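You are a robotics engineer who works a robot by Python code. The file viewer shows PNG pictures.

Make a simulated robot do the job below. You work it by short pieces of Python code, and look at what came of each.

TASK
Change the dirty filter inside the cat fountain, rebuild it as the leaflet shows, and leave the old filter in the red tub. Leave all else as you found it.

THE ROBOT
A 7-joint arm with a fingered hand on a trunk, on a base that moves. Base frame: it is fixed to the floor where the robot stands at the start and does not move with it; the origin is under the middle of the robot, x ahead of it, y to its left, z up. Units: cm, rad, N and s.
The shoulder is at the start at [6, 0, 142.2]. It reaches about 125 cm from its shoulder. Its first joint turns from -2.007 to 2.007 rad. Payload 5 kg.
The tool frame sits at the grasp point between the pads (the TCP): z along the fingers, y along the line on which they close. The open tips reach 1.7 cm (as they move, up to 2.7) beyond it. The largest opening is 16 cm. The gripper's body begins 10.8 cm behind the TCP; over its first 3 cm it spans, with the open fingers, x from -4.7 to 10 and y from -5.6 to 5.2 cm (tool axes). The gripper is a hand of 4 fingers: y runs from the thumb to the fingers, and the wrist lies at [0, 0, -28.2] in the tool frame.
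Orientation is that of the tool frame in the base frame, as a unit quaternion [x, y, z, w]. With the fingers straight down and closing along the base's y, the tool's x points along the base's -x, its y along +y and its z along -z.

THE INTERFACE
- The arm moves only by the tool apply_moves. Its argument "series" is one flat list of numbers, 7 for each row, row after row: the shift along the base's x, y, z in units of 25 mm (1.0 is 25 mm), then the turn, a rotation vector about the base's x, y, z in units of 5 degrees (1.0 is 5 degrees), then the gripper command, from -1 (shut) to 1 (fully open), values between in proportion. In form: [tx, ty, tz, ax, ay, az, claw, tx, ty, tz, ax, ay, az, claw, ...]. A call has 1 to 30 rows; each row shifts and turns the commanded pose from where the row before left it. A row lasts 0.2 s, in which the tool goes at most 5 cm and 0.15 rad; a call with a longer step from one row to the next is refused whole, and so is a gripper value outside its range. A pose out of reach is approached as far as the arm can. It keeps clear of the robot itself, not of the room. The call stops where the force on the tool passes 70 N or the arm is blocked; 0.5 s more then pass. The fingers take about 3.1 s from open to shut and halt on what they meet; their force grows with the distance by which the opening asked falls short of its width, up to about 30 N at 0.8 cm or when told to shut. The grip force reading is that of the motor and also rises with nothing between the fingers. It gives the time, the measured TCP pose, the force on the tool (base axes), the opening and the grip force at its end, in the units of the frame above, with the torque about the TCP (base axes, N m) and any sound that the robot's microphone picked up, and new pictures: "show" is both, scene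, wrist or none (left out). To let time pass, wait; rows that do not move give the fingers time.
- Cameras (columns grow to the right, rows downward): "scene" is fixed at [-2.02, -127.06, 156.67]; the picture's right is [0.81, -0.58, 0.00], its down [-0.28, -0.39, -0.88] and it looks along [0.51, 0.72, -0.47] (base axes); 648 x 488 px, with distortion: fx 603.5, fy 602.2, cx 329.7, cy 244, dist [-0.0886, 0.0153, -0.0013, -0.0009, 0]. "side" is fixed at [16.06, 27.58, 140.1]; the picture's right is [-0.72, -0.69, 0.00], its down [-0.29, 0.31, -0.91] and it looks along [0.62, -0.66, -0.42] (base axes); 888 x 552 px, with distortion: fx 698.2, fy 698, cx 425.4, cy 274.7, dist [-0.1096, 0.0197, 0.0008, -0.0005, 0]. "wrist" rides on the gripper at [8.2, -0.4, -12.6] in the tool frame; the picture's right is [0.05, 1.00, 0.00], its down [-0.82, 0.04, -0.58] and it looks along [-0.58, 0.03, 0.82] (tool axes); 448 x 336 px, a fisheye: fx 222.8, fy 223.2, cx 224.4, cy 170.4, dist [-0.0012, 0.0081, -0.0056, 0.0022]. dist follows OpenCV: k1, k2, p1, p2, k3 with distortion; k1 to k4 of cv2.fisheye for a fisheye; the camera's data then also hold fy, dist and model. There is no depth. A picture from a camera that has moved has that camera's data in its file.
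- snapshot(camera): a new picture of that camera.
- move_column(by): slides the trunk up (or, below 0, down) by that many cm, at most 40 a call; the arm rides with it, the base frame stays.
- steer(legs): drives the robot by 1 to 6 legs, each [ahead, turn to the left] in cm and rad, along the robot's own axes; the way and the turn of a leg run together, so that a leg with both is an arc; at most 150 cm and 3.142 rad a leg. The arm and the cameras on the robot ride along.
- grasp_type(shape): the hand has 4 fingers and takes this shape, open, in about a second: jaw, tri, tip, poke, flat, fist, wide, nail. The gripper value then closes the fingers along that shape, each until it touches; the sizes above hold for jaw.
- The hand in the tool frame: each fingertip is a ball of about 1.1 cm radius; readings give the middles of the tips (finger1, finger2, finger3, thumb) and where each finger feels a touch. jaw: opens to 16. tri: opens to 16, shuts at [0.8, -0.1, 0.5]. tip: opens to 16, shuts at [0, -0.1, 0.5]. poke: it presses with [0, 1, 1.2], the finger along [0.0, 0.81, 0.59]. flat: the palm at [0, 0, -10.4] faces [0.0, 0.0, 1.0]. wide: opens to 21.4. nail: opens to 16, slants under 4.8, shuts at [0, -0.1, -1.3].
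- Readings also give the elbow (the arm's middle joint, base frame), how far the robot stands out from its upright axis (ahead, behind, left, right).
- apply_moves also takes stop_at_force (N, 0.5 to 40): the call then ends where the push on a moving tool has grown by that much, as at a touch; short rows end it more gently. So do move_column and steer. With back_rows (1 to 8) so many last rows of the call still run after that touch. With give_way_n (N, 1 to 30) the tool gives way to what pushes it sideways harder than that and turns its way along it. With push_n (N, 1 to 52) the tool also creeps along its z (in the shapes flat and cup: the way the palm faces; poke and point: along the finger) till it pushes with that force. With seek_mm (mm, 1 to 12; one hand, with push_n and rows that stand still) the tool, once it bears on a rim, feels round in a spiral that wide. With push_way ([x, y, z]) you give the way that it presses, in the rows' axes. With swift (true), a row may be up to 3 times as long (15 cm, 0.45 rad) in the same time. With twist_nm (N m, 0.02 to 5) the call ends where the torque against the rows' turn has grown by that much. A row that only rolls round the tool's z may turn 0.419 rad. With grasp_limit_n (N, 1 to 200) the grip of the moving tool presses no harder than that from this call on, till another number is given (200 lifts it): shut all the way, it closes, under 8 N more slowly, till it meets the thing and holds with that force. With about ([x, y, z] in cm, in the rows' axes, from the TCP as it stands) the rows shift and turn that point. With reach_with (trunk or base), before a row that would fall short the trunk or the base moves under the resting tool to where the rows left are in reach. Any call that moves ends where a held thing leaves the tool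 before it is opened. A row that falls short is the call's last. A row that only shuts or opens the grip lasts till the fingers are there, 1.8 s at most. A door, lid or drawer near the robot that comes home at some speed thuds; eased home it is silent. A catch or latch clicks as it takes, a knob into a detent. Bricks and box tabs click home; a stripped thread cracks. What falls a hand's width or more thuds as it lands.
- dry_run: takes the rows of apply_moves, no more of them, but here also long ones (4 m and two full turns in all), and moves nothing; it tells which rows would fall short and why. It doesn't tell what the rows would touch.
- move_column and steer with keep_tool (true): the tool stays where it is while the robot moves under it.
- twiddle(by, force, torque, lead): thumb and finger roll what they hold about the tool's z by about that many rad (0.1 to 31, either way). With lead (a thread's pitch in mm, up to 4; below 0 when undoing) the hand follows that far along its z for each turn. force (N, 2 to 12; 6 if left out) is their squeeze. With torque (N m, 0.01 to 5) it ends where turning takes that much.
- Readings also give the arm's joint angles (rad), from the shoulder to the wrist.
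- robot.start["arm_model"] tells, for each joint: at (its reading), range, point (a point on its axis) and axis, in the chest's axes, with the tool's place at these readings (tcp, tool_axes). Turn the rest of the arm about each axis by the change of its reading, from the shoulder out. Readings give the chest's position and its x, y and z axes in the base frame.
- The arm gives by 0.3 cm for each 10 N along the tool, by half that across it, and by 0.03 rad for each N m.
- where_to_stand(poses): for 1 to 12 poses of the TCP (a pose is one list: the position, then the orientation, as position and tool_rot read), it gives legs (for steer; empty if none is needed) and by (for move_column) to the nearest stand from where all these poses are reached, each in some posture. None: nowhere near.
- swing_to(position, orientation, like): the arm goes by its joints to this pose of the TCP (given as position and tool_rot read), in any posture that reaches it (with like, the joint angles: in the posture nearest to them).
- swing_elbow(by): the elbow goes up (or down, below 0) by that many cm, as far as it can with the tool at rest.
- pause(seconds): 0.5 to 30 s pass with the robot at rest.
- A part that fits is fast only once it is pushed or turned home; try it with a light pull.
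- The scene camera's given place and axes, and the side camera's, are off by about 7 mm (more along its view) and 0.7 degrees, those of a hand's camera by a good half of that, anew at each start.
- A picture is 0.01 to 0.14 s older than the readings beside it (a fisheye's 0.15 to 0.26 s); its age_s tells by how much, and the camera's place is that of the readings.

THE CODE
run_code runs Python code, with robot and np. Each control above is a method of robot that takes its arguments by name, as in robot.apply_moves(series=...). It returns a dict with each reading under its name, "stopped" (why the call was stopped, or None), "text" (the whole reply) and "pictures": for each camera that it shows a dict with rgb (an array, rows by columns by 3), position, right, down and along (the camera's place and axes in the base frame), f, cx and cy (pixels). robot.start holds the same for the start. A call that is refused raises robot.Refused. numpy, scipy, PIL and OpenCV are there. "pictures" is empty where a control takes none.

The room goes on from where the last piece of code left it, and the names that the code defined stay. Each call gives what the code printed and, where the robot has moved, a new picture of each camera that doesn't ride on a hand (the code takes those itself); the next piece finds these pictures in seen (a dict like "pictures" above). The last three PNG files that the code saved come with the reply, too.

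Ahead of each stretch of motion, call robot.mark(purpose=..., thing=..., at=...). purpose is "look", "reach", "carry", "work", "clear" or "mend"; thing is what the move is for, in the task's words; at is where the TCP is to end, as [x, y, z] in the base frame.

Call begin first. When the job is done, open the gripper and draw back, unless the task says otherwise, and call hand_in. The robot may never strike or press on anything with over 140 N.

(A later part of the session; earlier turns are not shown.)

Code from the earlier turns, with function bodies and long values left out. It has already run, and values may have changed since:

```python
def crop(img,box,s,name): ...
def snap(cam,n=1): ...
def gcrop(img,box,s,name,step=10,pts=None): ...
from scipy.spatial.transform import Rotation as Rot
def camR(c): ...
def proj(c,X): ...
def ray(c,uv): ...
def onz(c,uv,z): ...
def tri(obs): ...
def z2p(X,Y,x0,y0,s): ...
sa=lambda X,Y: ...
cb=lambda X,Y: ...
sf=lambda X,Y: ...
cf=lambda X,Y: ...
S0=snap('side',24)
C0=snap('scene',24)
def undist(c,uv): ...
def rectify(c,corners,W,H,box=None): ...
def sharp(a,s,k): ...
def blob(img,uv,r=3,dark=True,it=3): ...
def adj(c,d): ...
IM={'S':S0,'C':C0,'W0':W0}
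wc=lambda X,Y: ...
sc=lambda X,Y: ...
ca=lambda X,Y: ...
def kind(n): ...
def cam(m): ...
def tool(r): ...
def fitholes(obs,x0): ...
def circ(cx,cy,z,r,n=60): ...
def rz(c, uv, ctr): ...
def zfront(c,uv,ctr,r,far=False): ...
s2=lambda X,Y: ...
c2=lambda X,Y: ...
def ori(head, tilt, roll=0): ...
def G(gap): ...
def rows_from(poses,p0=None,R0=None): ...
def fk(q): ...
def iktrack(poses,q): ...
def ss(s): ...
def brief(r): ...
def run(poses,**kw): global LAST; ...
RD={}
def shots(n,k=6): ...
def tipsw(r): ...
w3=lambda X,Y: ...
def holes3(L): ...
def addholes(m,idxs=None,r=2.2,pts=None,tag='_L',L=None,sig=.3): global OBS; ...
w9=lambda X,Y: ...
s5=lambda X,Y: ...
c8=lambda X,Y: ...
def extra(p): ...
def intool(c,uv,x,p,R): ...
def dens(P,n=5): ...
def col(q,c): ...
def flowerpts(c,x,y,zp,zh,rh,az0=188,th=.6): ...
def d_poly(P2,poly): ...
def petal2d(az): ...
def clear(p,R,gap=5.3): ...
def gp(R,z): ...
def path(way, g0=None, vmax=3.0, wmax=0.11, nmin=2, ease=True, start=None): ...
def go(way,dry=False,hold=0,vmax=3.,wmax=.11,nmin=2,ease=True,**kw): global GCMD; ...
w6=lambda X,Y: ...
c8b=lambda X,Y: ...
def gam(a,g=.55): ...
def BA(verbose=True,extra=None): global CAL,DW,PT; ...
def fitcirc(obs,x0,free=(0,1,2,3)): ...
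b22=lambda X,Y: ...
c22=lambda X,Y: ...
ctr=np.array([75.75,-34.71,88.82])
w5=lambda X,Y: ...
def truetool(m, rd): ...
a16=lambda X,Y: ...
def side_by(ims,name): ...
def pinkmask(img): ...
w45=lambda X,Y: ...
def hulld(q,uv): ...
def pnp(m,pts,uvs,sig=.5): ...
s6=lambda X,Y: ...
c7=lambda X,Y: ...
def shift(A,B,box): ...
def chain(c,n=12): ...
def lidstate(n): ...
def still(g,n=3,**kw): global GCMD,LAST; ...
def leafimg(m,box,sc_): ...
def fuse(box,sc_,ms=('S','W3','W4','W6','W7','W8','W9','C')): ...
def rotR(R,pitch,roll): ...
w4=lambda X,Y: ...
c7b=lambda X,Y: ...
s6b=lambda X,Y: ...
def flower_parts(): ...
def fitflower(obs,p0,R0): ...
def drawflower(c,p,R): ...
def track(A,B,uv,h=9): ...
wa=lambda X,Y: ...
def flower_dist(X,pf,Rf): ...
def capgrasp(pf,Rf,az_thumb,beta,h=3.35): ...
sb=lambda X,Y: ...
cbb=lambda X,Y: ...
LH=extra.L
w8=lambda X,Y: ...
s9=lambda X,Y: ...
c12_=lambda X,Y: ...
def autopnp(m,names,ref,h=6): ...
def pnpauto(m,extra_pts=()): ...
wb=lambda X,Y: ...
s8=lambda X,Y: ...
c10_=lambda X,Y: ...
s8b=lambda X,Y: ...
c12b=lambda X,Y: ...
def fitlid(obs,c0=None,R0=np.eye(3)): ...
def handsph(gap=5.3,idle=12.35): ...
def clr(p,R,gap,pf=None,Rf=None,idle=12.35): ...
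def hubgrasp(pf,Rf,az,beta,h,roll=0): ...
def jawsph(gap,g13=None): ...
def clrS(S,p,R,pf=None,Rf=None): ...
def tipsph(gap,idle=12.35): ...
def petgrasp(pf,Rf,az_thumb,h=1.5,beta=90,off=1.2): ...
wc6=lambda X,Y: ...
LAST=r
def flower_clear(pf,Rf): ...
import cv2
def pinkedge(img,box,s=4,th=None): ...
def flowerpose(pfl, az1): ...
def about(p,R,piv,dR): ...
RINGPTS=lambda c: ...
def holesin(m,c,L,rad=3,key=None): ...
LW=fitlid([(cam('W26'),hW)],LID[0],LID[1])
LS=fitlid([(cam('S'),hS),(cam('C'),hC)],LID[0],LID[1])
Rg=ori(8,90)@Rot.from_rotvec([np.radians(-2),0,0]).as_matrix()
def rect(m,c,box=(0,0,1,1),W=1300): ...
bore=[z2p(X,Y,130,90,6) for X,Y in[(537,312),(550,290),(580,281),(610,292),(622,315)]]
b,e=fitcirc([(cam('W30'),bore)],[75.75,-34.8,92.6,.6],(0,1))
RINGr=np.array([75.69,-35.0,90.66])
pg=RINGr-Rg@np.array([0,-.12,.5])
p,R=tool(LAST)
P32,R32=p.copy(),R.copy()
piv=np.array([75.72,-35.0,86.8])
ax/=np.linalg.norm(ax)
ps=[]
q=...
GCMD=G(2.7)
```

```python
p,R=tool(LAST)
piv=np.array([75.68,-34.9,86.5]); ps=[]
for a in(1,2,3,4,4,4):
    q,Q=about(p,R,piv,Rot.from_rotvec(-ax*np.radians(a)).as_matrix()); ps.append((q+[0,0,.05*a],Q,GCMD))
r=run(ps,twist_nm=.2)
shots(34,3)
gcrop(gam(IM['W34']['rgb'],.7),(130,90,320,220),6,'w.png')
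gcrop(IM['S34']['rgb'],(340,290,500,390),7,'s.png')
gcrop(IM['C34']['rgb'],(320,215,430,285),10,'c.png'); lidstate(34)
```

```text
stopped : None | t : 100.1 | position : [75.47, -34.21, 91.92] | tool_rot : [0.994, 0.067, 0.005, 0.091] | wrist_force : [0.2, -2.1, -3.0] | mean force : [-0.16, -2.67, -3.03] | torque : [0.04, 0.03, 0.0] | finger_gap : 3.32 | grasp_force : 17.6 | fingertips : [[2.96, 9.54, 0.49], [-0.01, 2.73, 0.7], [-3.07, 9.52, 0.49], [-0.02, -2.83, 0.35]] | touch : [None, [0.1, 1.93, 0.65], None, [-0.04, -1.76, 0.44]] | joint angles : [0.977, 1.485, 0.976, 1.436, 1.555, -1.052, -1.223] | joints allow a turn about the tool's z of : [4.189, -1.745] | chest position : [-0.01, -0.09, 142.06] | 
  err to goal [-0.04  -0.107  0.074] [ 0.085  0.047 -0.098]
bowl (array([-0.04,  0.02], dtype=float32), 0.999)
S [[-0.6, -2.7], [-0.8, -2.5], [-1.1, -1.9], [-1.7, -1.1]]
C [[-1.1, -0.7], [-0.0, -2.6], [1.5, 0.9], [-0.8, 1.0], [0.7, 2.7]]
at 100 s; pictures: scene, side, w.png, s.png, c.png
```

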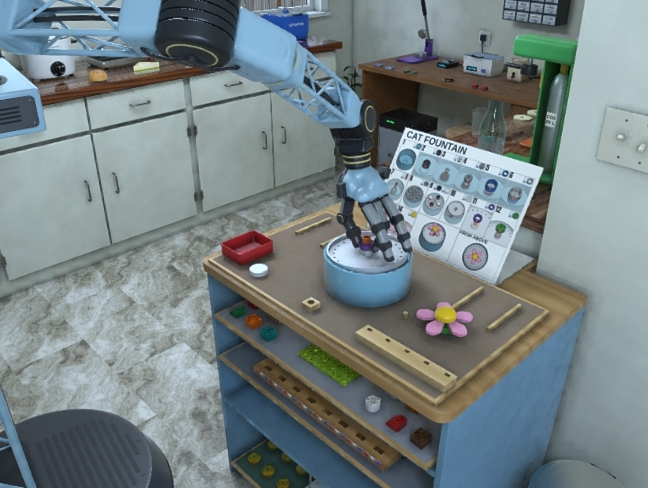

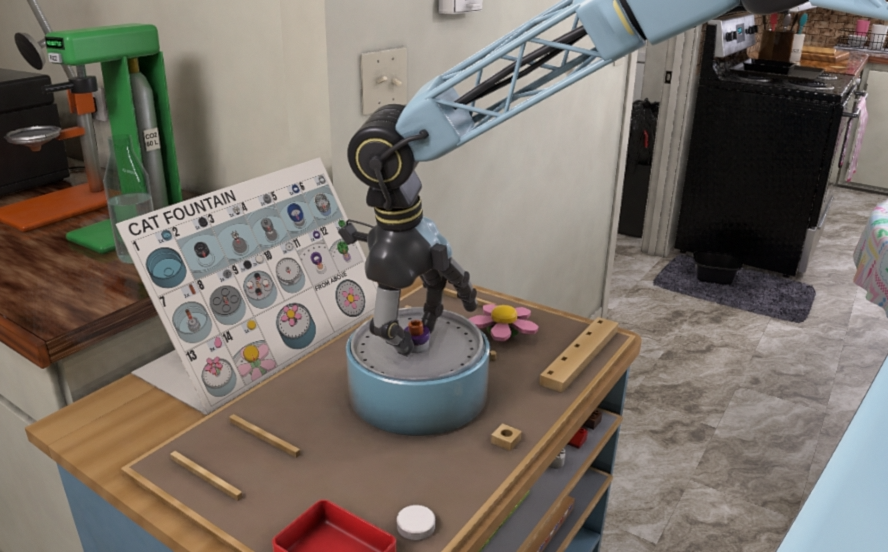

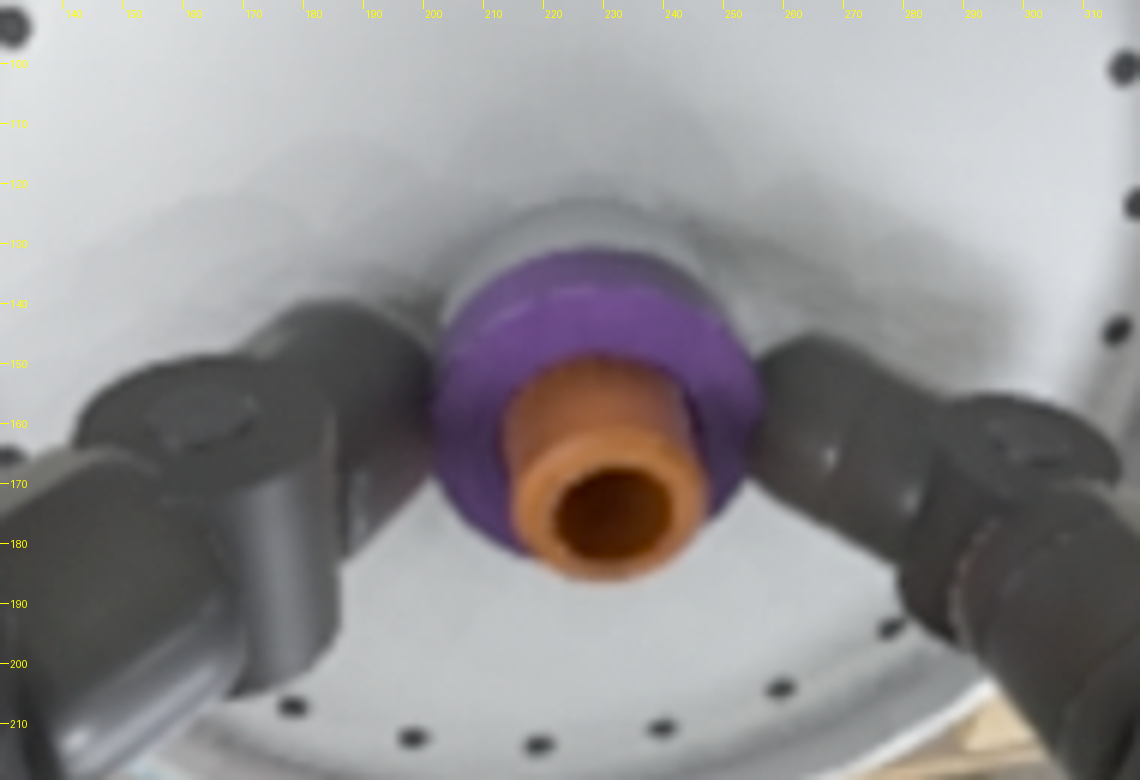

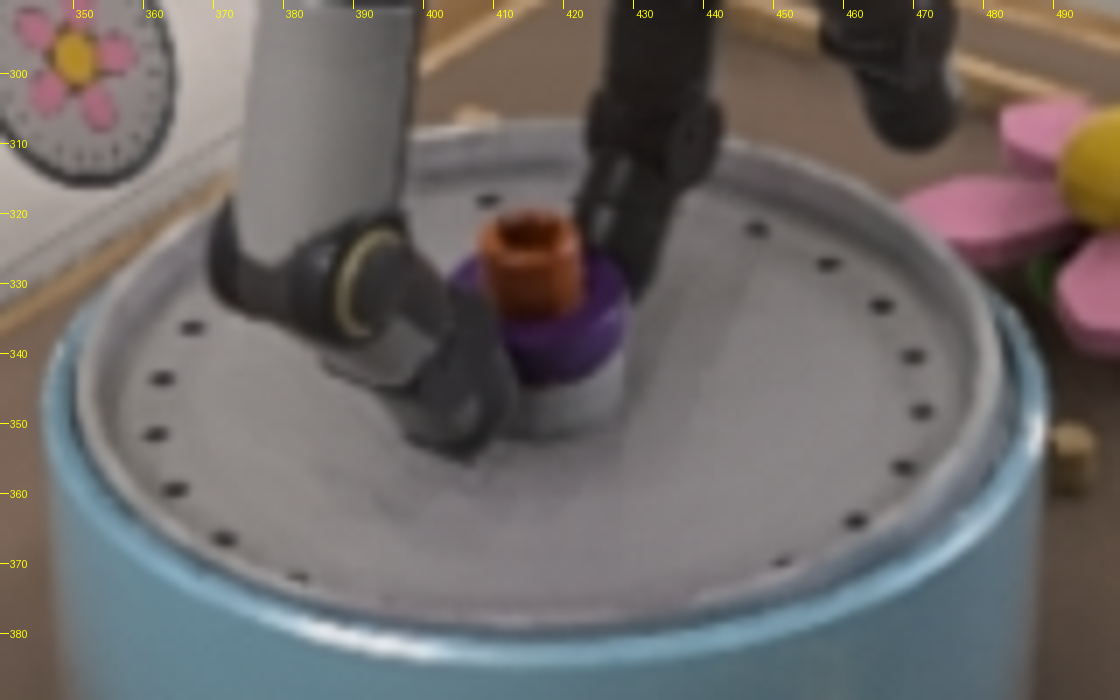

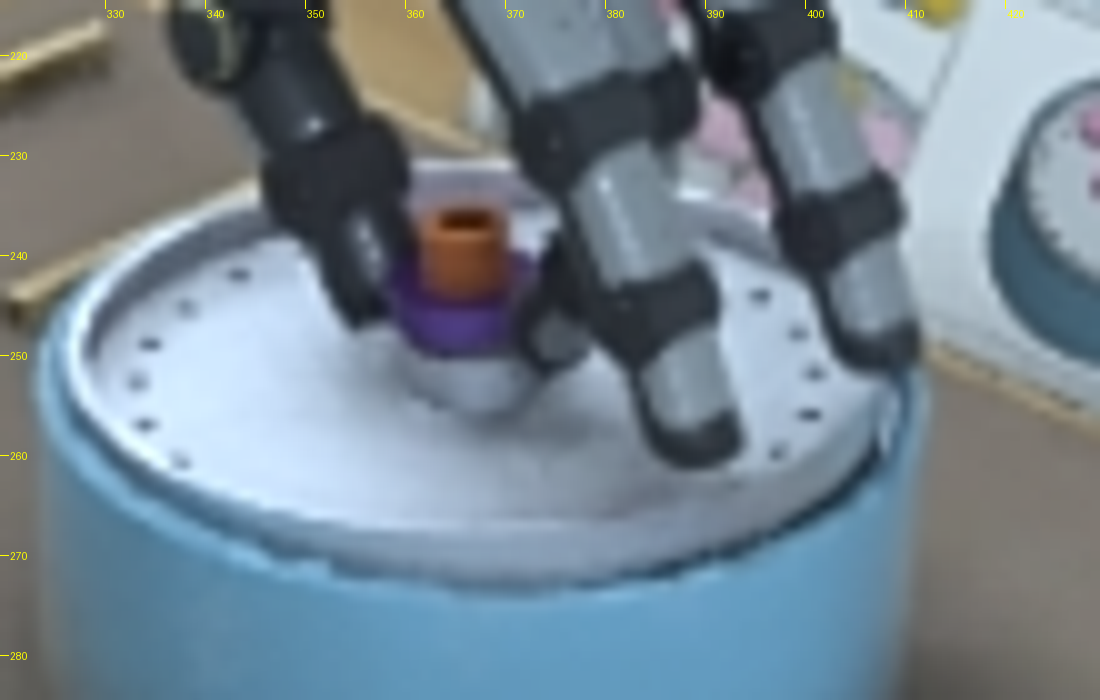

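```python
p,R=tool(LAST)
ps=[(p+[-.02,.13,dz],R,GCMD) for dz in(.1,.22,.34,.46)]
r=run(ps,stop_at_force=8)
shots(35,3)
gcrop(gam(IM['W35']['rgb'],.7),(130,90,320,220),6,'w.png')
gcrop(IM['S35']['rgb'],(340,290,500,390),7,'s.png')
gcrop(IM['C35']['rgb'],(320,215,430,285),10,'c.png'); lidstate(35)
```

```text
stopped : None | t : 101.3 | position : [75.49, -34.21, 92.38] | tool_rot : [0.993, 0.068, 0.006, 0.094] | wrist_force : [0.4, -2.8, -2.3] | torque : [0.0, 0.0, -0.04] | finger_gap : 3.32 | grasp_force : 18.3 | fingertips : [[2.96, 9.54, 0.49], [-0.01, 2.73, 0.7], [-3.07, 9.52, 0.49], [-0.02, -2.83, 0.35]] | touch : [None, [0.05, 1.88, 0.59], None, [-0.09, -1.79, 0.41]] | joint angles : [0.977, 1.478, 0.976, 1.442, 1.557, -1.056, -1.22] | joints allow a turn about the tool's z of : [4.189, -1.745] | chest position : [0.0, -0.09, 142.07] | 
  err to goal [ 0.04 -0.13  0.  ] [-0.345 -0.127  0.13 ]
bowl (array([-0.06,  0.02], dtype=float32), 0.999)
S [[-0.9, -4.2], [-0.9, -3.5], [-1.2, -2.5], [-1.6, -1.5]]
C [[-0.5, -1.2], [3.9, -0.5], [1.9, -1.1], [1.2, 1.7], [-1.7, 0.5]]
at 101 s; pictures: scene, side, w.png, s.png, c.png
```

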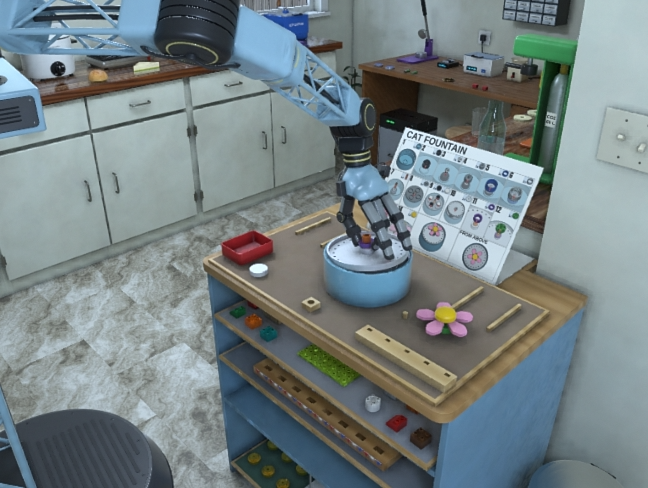

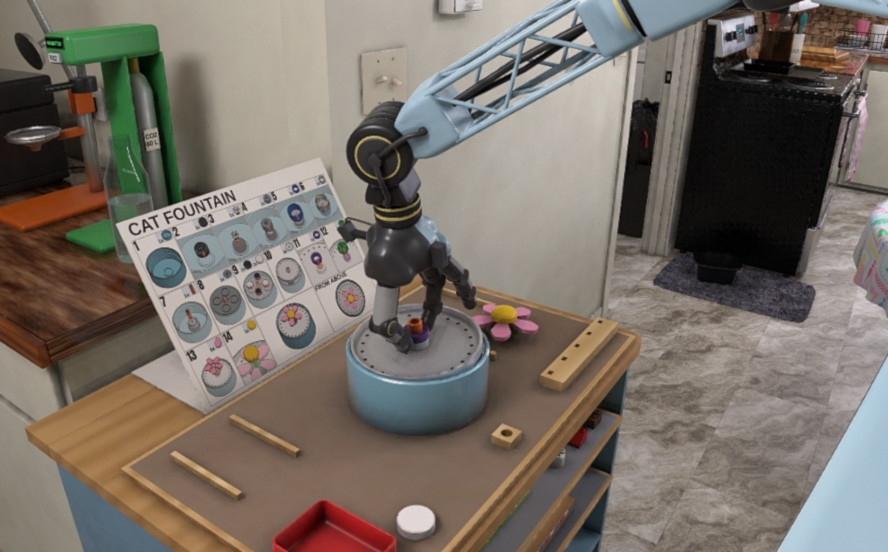

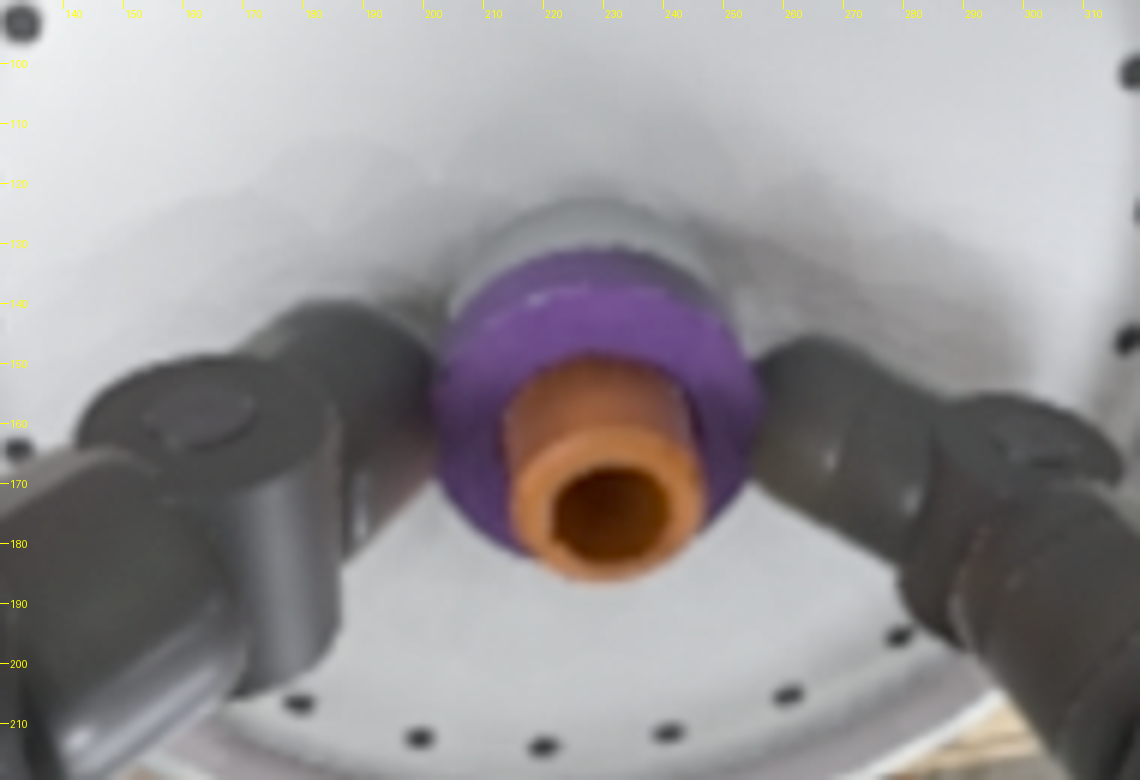

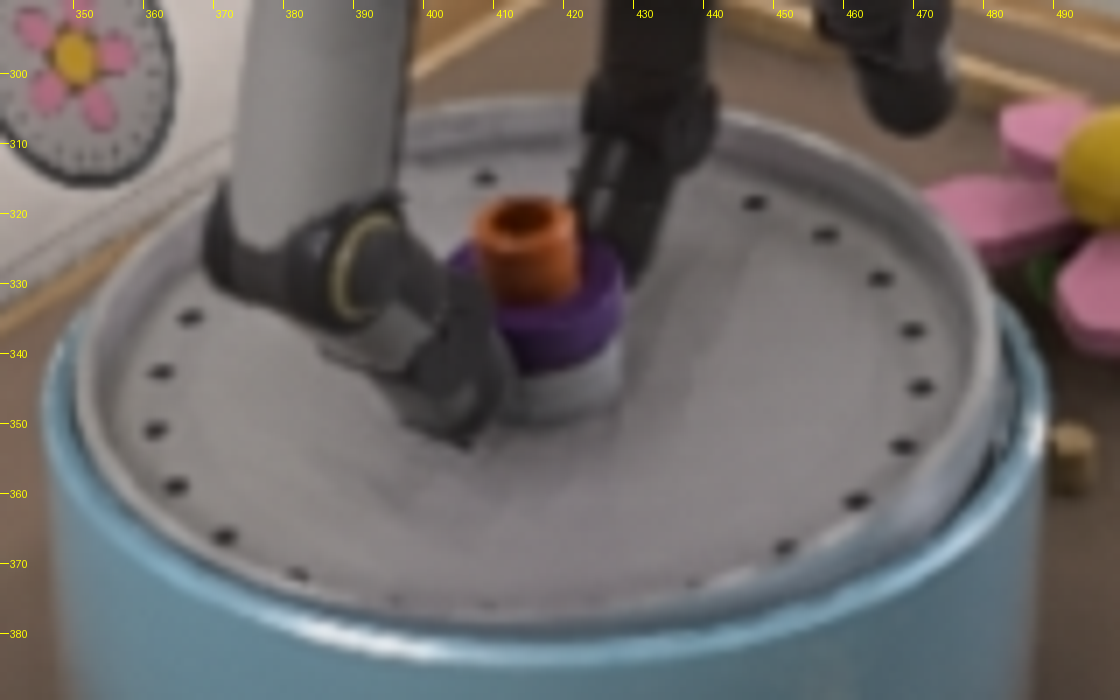

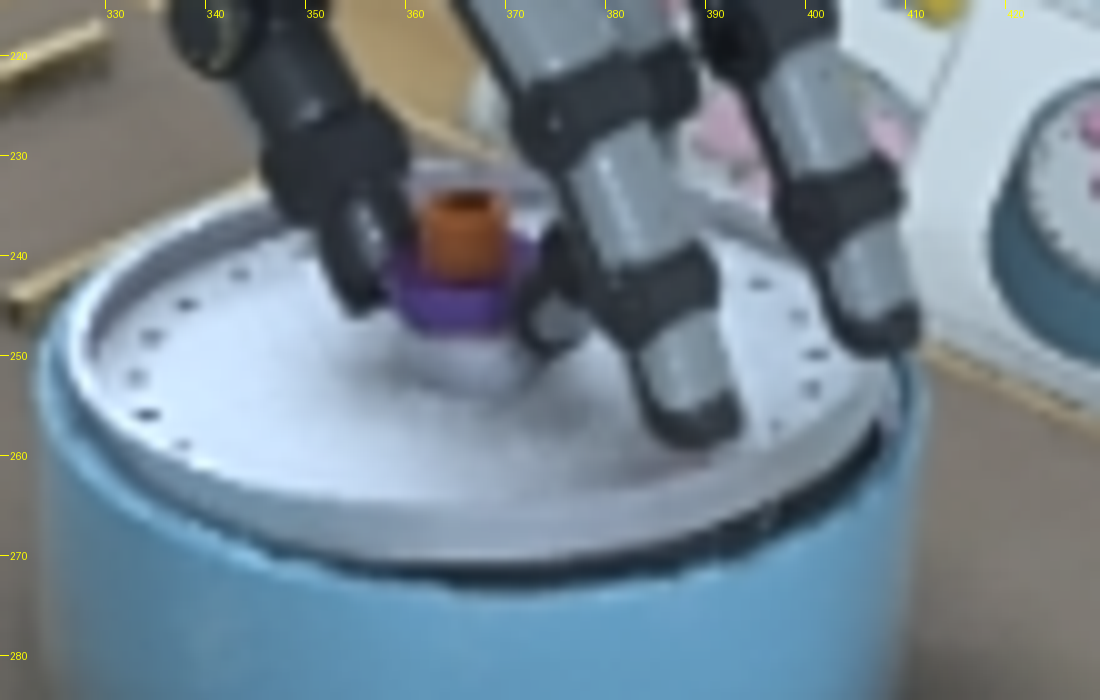

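```python
def radial_edges(m,c,C,r0,r1,z,fn,angs,n=60):
    out=[]; I=IM[m]['rgb'].astype(np.float32)
    for a in np.radians(angs):
        rr=np.linspace(r0,r1,n); P=np.c_[C[0]+rr*np.cos(a),C[1]+rr*np.sin(a),np.full(n,z)]; q=proj(c,P).astype(np.float32)
        if q.min()<2 or q[:,0].max()>I.shape[1]-3 or q[:,1].max()>I.shape[0]-3: continue
        v=cv2.remap(I,q[None,:,0],q[None,:,1],cv2.INTER_CUBIC)[0]; s=fn(v)
        if s[:n//3].max()<15 or s[-5:].max()>5: continue
        hi=s.max(); lo=s[-5:].mean(); k=np.where(s>(hi+lo)/2)[0][-1]; t=(s[k]-(hi+lo)/2)/(s[k]-s[k+1]); out.append(q[k]+(q[k+1]-q[k])*t)
    return np.array(out)
for m in('W26','W30','W31'):
    E=radial_edges(m,cam(m),(75.77,-34.95),9.6,11,89.7,lambda v:v[:,2]-v[:,0],np.arange(0,360,8))
    x,e=fitcirc([(cam(m),E)],[75.77,-34.95,89.7,10.2],(0,1,3)); print(m,len(E),x,np.abs(e).max())
    h=holesin(m,cam(m),LW[:2],5); print('  lid',fitlid([(cam(m),h)],LW[0],LW[1])[0])
for m,pts in(('W32',[(538,512),(597,465),(657,512),(597,560)]),('W35',[(552,513),(611,466),(670,513),(611,562)])):
    p,R=tool(RD[int(m[1:])]); c=cam(m); u=np.mean([z2p(X,Y,130,90,6) for X,Y in pts],0); d=R.T@ray(c,u)[0]; o=R.T@(c['position']-p); print(m,o+d*((-1.45-o[2])/d[2]))
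print(P32,R32)
```

```text
W26 33 [ 75.79  -34.94   89.7    10.172] 0.9
  lid [ 75.791 -35.057  88.93 ]
W30 33 [ 75.607 -34.87   89.7    10.272] 0.5
  lid [ 75.765 -35.005  89.072]
W31 33 [ 75.665 -34.894  89.7    10.285] 0.5
  lid [ 75.836 -35.01   89.11 ]
W32 [ 0.026 -0.06  -1.45 ]
W35 [ 0.153  0.293 -1.45 ]
[ 75.68 -35.03  91.55] [[ 0.99   0.138 -0.004]
 [ 0.138 -0.99  -0.032]
 [-0.008  0.032 -0.999]]
at 101 s; pictures: none, as the robot has not moved
```

```python
p,R=tool(LAST)
robot.mark(purpose='mend',thing='pump and pipe',at=[75.7,-34.95,91.1])
q=np.array([75.70,-34.95,91.65])
r=go([(q+[0,0,.25],R32,GCMD)],vmax=.3,wmax=.03,nmin=5)
r=run([(q-[0,0,dz],R32,GCMD) for dz in(0,.2,.4,.55,.7,.82,.94)],stop_at_force=10)
shots(36,3)
gcrop(gam(IM['W36']['rgb'],.7),(130,90,320,220),6,'w.png')
gcrop(IM['S36']['rgb'],(340,290,500,390),7,'s.png')
gcrop(IM['C36']['rgb'],(320,215,430,285),10,'c.png'); lidstate(36)
```

```text
stopped : None | t : 103.2 | position : [75.72, -34.69, 91.97] | tool_rot : [0.997, 0.071, -0.004, 0.015] | wrist_force : [-0.2, -0.1, -3.1] | torque : [-0.01, -0.02, 0.03] | finger_gap : 3.29 | grasp_force : 18.1 | fingertips : [[2.96, 9.54, 0.49], [-0.02, 2.55, 0.62], [-3.07, 9.52, 0.49], [-0.06, -2.79, 0.41]] | touch : [None, [0.08, 1.91, 0.53], None, [-0.1, -1.9, 0.46]] | joint angles : [1.018, 1.538, 1.045, 1.339, 1.709, -1.084, -1.429] | joints allow a turn about the tool's z of : [4.538, -1.571] | chest position : [0.01, -0.05, 142.07] | 
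  err to goal [0.02 0.26 0.07] [0.107 0.126 0.227]
stopped : stopped in row 6: the force on the tool changed by as much as was asked; the commanded pose now lies on the row's line, as far along as the tool got | t : 105.0 | position : [75.81, -35.05, 91.68] | tool_rot : [0.997, 0.071, -0.004, 0.015] | wrist_force : [0.4, 1.2, 0.8] | torque : [0.02, 0.02, -0.03] | finger_gap : 3.35 | grasp_force : 18.1 | fingertips : [[2.96, 9.54, 0.49], [-0.02, 2.55, 0.62], [-3.07, 9.52, 0.49], [0.03, -2.82, 0.32]] | touch : [None, [0.07, 1.78, 0.54], None, [-0.05, -1.92, 0.41]] | joint angles : [1.018, 1.543, 1.044, 1.328, 1.71, -1.082, -1.44] | joints allow a turn about the tool's z of : [4.538, -1.571] | chest position : [-0.03, -0.05, 142.06] | stopped in row 6 : the force on the tool changed by as much as was asked; the commanded pose now lies on the row's line, as far along as the tool got | 
  err to goal [ 0.11 -0.1   0.97] [0.107 0.126 0.227]
bowl (array([-0.03,  0.03], dtype=float32), 0.999)
S [[1.1, -1.8], [0.9, -2.5], [0.8, -2.8], [0.4, -2.7]]
C [[2.4, -0.5], [1.1, 0.1], [0.9, 0.1], [1.0, 0.4], [1.0, 0.5]]
at 105 s; pictures: scene, side, w.png, s.png, c.png
```

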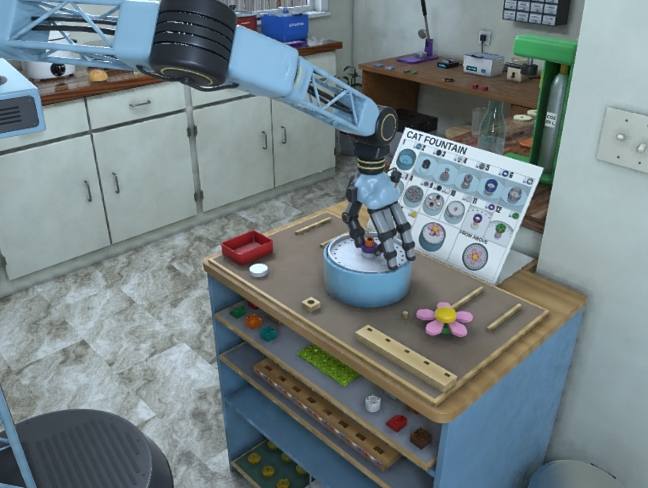

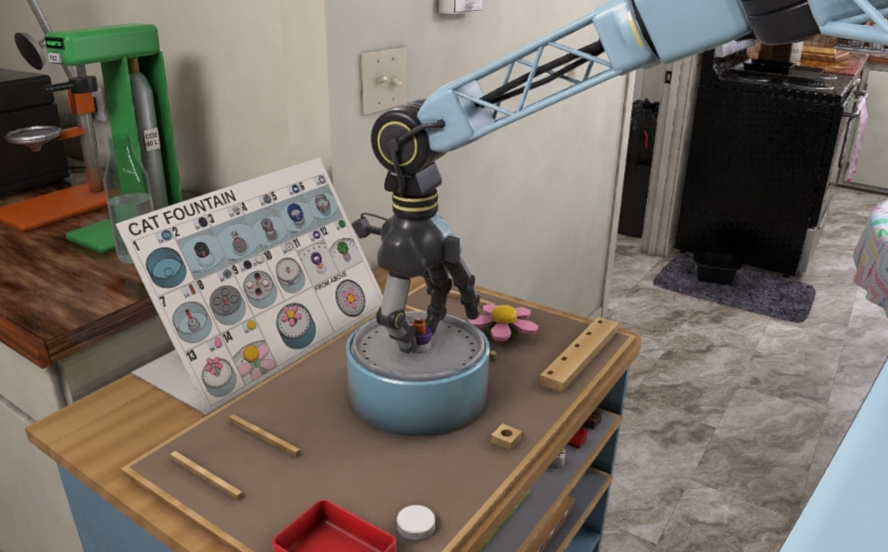

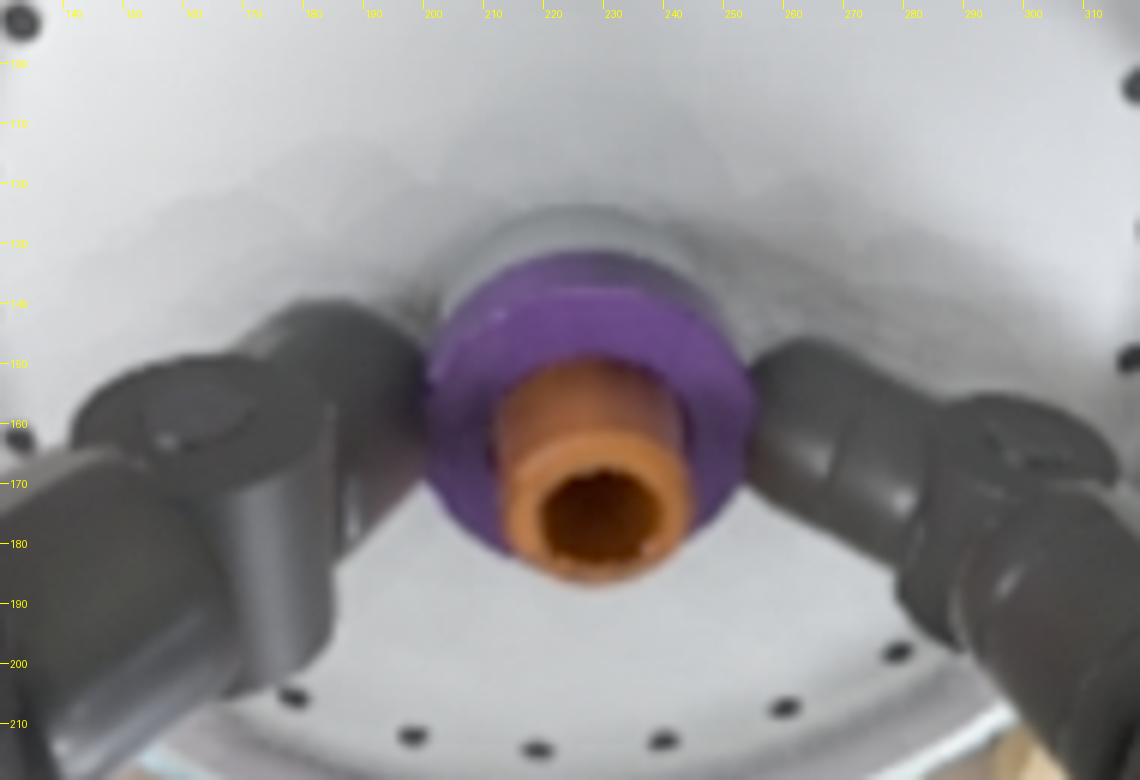

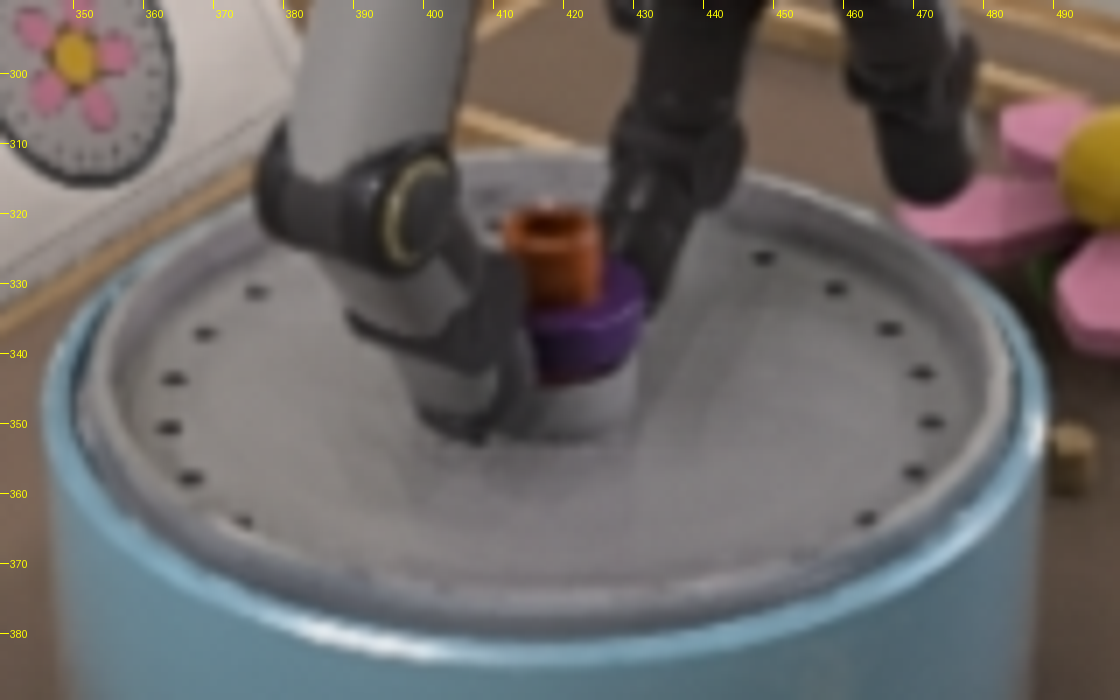

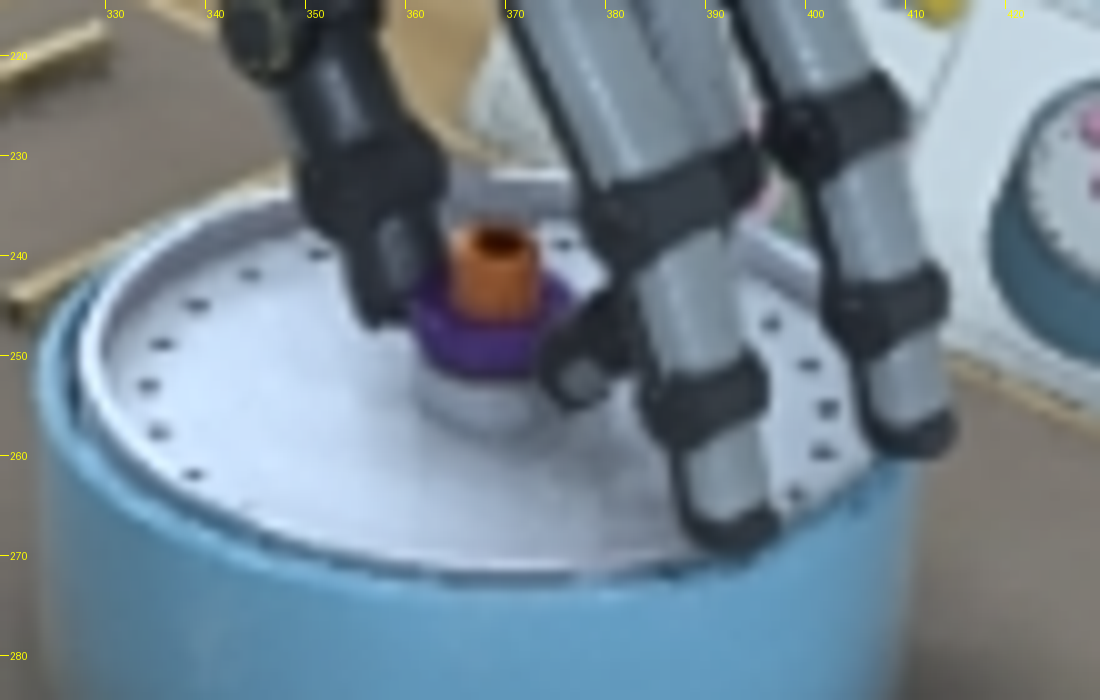

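```python
def pipetop(n,gS,gC):
    a=blob(IM['S%d'%n]['rgb'],np.array(gS),2.5); b=blob(IM['C%d'%n]['rgb'],np.array(gC),1.6); X,e=tri([(cam('S'),a),(cam('C'),b)]); return X.round(2),np.round(a,1),np.round(b,1),np.round(e,1).tolist()
for n,a,b in((26,(417.6,325),(367.9,239.8)),(27,(417.6,324.5),(367.9,239.5)),(28,(417,320),(368.2,236.7)),(29,(417.4,325.7),(368,240)),(32,(417.4,322.7),(368.2,238.2)),(35,(413.8,320.2),(365.4,234.2)),(36,(418.4,321.8),(369.3,238.4))): print(n,pipetop(n,a,b),RD[n]['position'])
def lidfit(n,L0):
    L=L0
    for it in range(2):
        hS=holesin('S%d'%n,cam('S'),L,2); hC=holesin('C%d'%n,cam('C'),L,2)
        L=fitlid([(cam('S'),hS),(cam('C'),hC)],L[0],L[1])
    return L[0].round(2),np.degrees(Rot.from_matrix(L[1]).as_rotvec()).round(1),len(hS),len(hC),round(L[2],1)
IM['S0']=S0; IM['C0']=C0
print(0,lidfit(0,(LH[:3],np.eye(3))))
for n in(26,30,32,36): print(n,lidfit(n,LS[:2]))
print(ctr)
for m in('W32','W36'):
    h=holesin(m,cam(m),LW[:2],6); L=fitlid([(cam(m),h)],LW[0],LW[1]); print(m,L[0],np.degrees(Rot.from_matrix(L[1]).as_rotvec()).round(1),len(h),L[2])
    E=radial_edges(m,cam(m),(75.77,-34.95),9.6,11,89.7,lambda v:v[:,2]-v[:,0],np.arange(0,360,8))
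    x,e=fitcirc([(cam(m),E)],[75.77,-34.95,89.7,10.2],(0,1,2)); print('  bowl',len(E),x,np.abs(e).max())
```

```text
26 (array([ 75.71, -34.78,  92.64]), array([417.4, 325.3]), array([368., 240.]), [[0.1, 0.1], [0.0, -0.1]]) [75.8, -34.93, 94.11]
27 (array([ 75.8 , -34.86,  92.67]), array([417.3, 324.6]), array([368.5, 239.9]), [[0.1, 0.1], [0.0, -0.1]]) [75.73, -34.99, 91.2]
28 (array([ 75.88, -34.9 ,  93.28]), array([417.1, 320.6]), array([369. , 237.5]), [[0.1, 0.1], [0.0, -0.1]]) [75.72, -34.97, 91.83]
29 (array([ 75.85, -34.81,  92.46]), array([416.8, 325.8]), array([368.5, 240.6]), [[0.1, 0.2], [0.1, -0.1]]) [75.88, -34.97, 90.87]
32 (array([ 75.85, -34.84,  92.89]), array([417. , 323.2]), array([368.6, 239. ]), [[0.1, 0.1], [0.0, -0.1]]) [75.68, -35.03, 91.55]
35 (array([ 75.78, -34.07,  93.61]), array([413.6, 321. ]), array([366.5, 234.8]), [[-0.1, -0.1], [-0.0, 0.1]]) [75.49, -34.21, 92.38]
36 (array([ 75.92, -35.06,  93.02]), array([417.7, 321.7]), array([369.5, 238.8]), [[0.1, 0.1], [0.1, -0.1]]) [75.81, -35.05, 91.68]
0 (array([ 75.77, -34.81,  88.74]), array([-0.7, -0.5, -0.1]), 17, 15, np.float64(3.2))
26 (array([ 75.67, -34.82,  88.85]), array([ 0.1, -0.4, -2.1]), 17, 12, np.float64(3.7))
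30 (array([ 75.77, -34.86,  88.83]), array([-0.3, -0.3, -2.5]), 17, 12, np.float64(2.3))
32 (array([ 75.82, -34.9 ,  88.82]), array([-0.5, -0.2, -2.8]), 14, 12, np.float64(3.6))
36 (array([ 75.81, -35.05,  88.96]), array([ 1. ,  0.3, -0.7]), 13, 11, np.float64(2.8))
[ 75.75 -34.71  88.82]
W32 [ 75.818 -34.884  89.082] [ 0.1 -0.  -2. ] 16 0.603995165742532
  bowl 32 [ 75.728 -34.788  89.786  10.2  ] 0.9
W36 [ 75.772 -35.069  89.211] [ 0.8  0.6 -0.5] 15 0.27407249263049493
  bowl 22 [ 75.667 -34.851  89.739  10.2  ] 0.7
at 105 s; pictures: none, as the robot has not moved
```

```python
p,R=tool(LAST)
d=np.array([-.12,.28,0])
r=run([(p+[0,0,.25],R,GCMD),(p+d*.5+[0,0,.35],R,GCMD),(p+d+[0,0,.35],R,GCMD),(p+d+[0,0,.3],R,GCMD)])
shots(37,3); print(pipetop(37,(417,321),(368.6,237.6)))
p,R=tool(LAST)
r=run([(p-[0,0,dz],R,GCMD) for dz in(.2,.4,.55,.7,.85,1.0)],stop_at_force=7)
shots(38,3); print(pipetop(38,(417,324),(368.4,239.6)))
gcrop(gam(IM['W38']['rgb'],.7),(130,90,320,220),6,'w.png')
gcrop(IM['S38']['rgb'],(340,290,500,390),7,'s.png')
gcrop(IM['C38']['rgb'],(320,215,430,285),10,'c.png'); lidstate(38)
```

```text
stopped : None | t : 105.9 | position : [75.7, -34.78, 91.92] | tool_rot : [0.997, 0.071, -0.004, 0.016] | wrist_force : [-0.4, 0.4, -3.5] | torque : [0.01, -0.01, -0.01] | finger_gap : 3.35 | grasp_force : 18.6 | fingertips : [[2.96, 9.54, 0.49], [-0.02, 2.55, 0.62], [-3.07, 9.52, 0.49], [0.06, -2.91, 0.37]] | touch : [None, [0.02, 1.84, 0.48], None, [-0.08, -1.96, 0.38]] | joint angles : [1.019, 1.536, 1.044, 1.34, 1.709, -1.082, -1.428] | joints allow a turn about the tool's z of : [4.538, -1.571] | chest position : [0.0, -0.07, 142.06] | 
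  err to goal [ 0.01 -0.01 -0.06] [-0.114 -0.008  0.   ]
(array([ 75.88, -34.81,  93.15]), array([416.8, 321.7]), array([368.8, 237.8]), [[-0.0, -0.0], [-0.0, 0.0]])
stopped : stopped in row 4: the force on the tool changed by as much as was asked; the commanded pose now lies on the row's line, as far along as the tool got | t : 107.4 | position : [75.61, -34.69, 91.67] | tool_rot : [0.997, 0.071, -0.004, 0.016] | wrist_force : [0.2, 0.3, 0.2] | torque : [0.0, 0.01, -0.02] | finger_gap : 3.29 | grasp_force : 17.6 | fingertips : [[2.96, 9.54, 0.49], [0.05, 2.45, 0.61], [-3.07, 9.52, 0.49], [0.06, -2.91, 0.37]] | touch : [None, [0.06, 1.83, 0.43], None, [-0.1, -1.91, 0.45]] | joint angles : [1.019, 1.538, 1.04, 1.342, 1.707, -1.079, -1.426] | joints allow a turn about the tool's z of : [4.538, -1.571] | chest position : [-0.02, -0.05, 142.06] | stopped in row 4 : the force on the tool changed by as much as was asked; the commanded pose now lies on the row's line, as far along as the tool got | 
  err to goal [-0.09  0.09  0.75] [0. 0. 0.]
(array([ 75.79, -34.67,  93.  ]), array([416.5, 323.2]), array([368. , 238.3]), [[0.0, 0.0], [0.0, -0.0]])
bowl (array([0.01, 0.02], dtype=float32), 0.999)
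S [[0.3, -0.8], [0.1, -1.0], [-0.2, -1.0], [-0.4, -1.0]]
C [[0.6, 0.2], [-0.4, -0.4], [-0.5, -0.8], [0.0, -0.9], [-0.4, -0.5]]
at 107 s; pictures: scene, side, w.png, s.png, c.png
```

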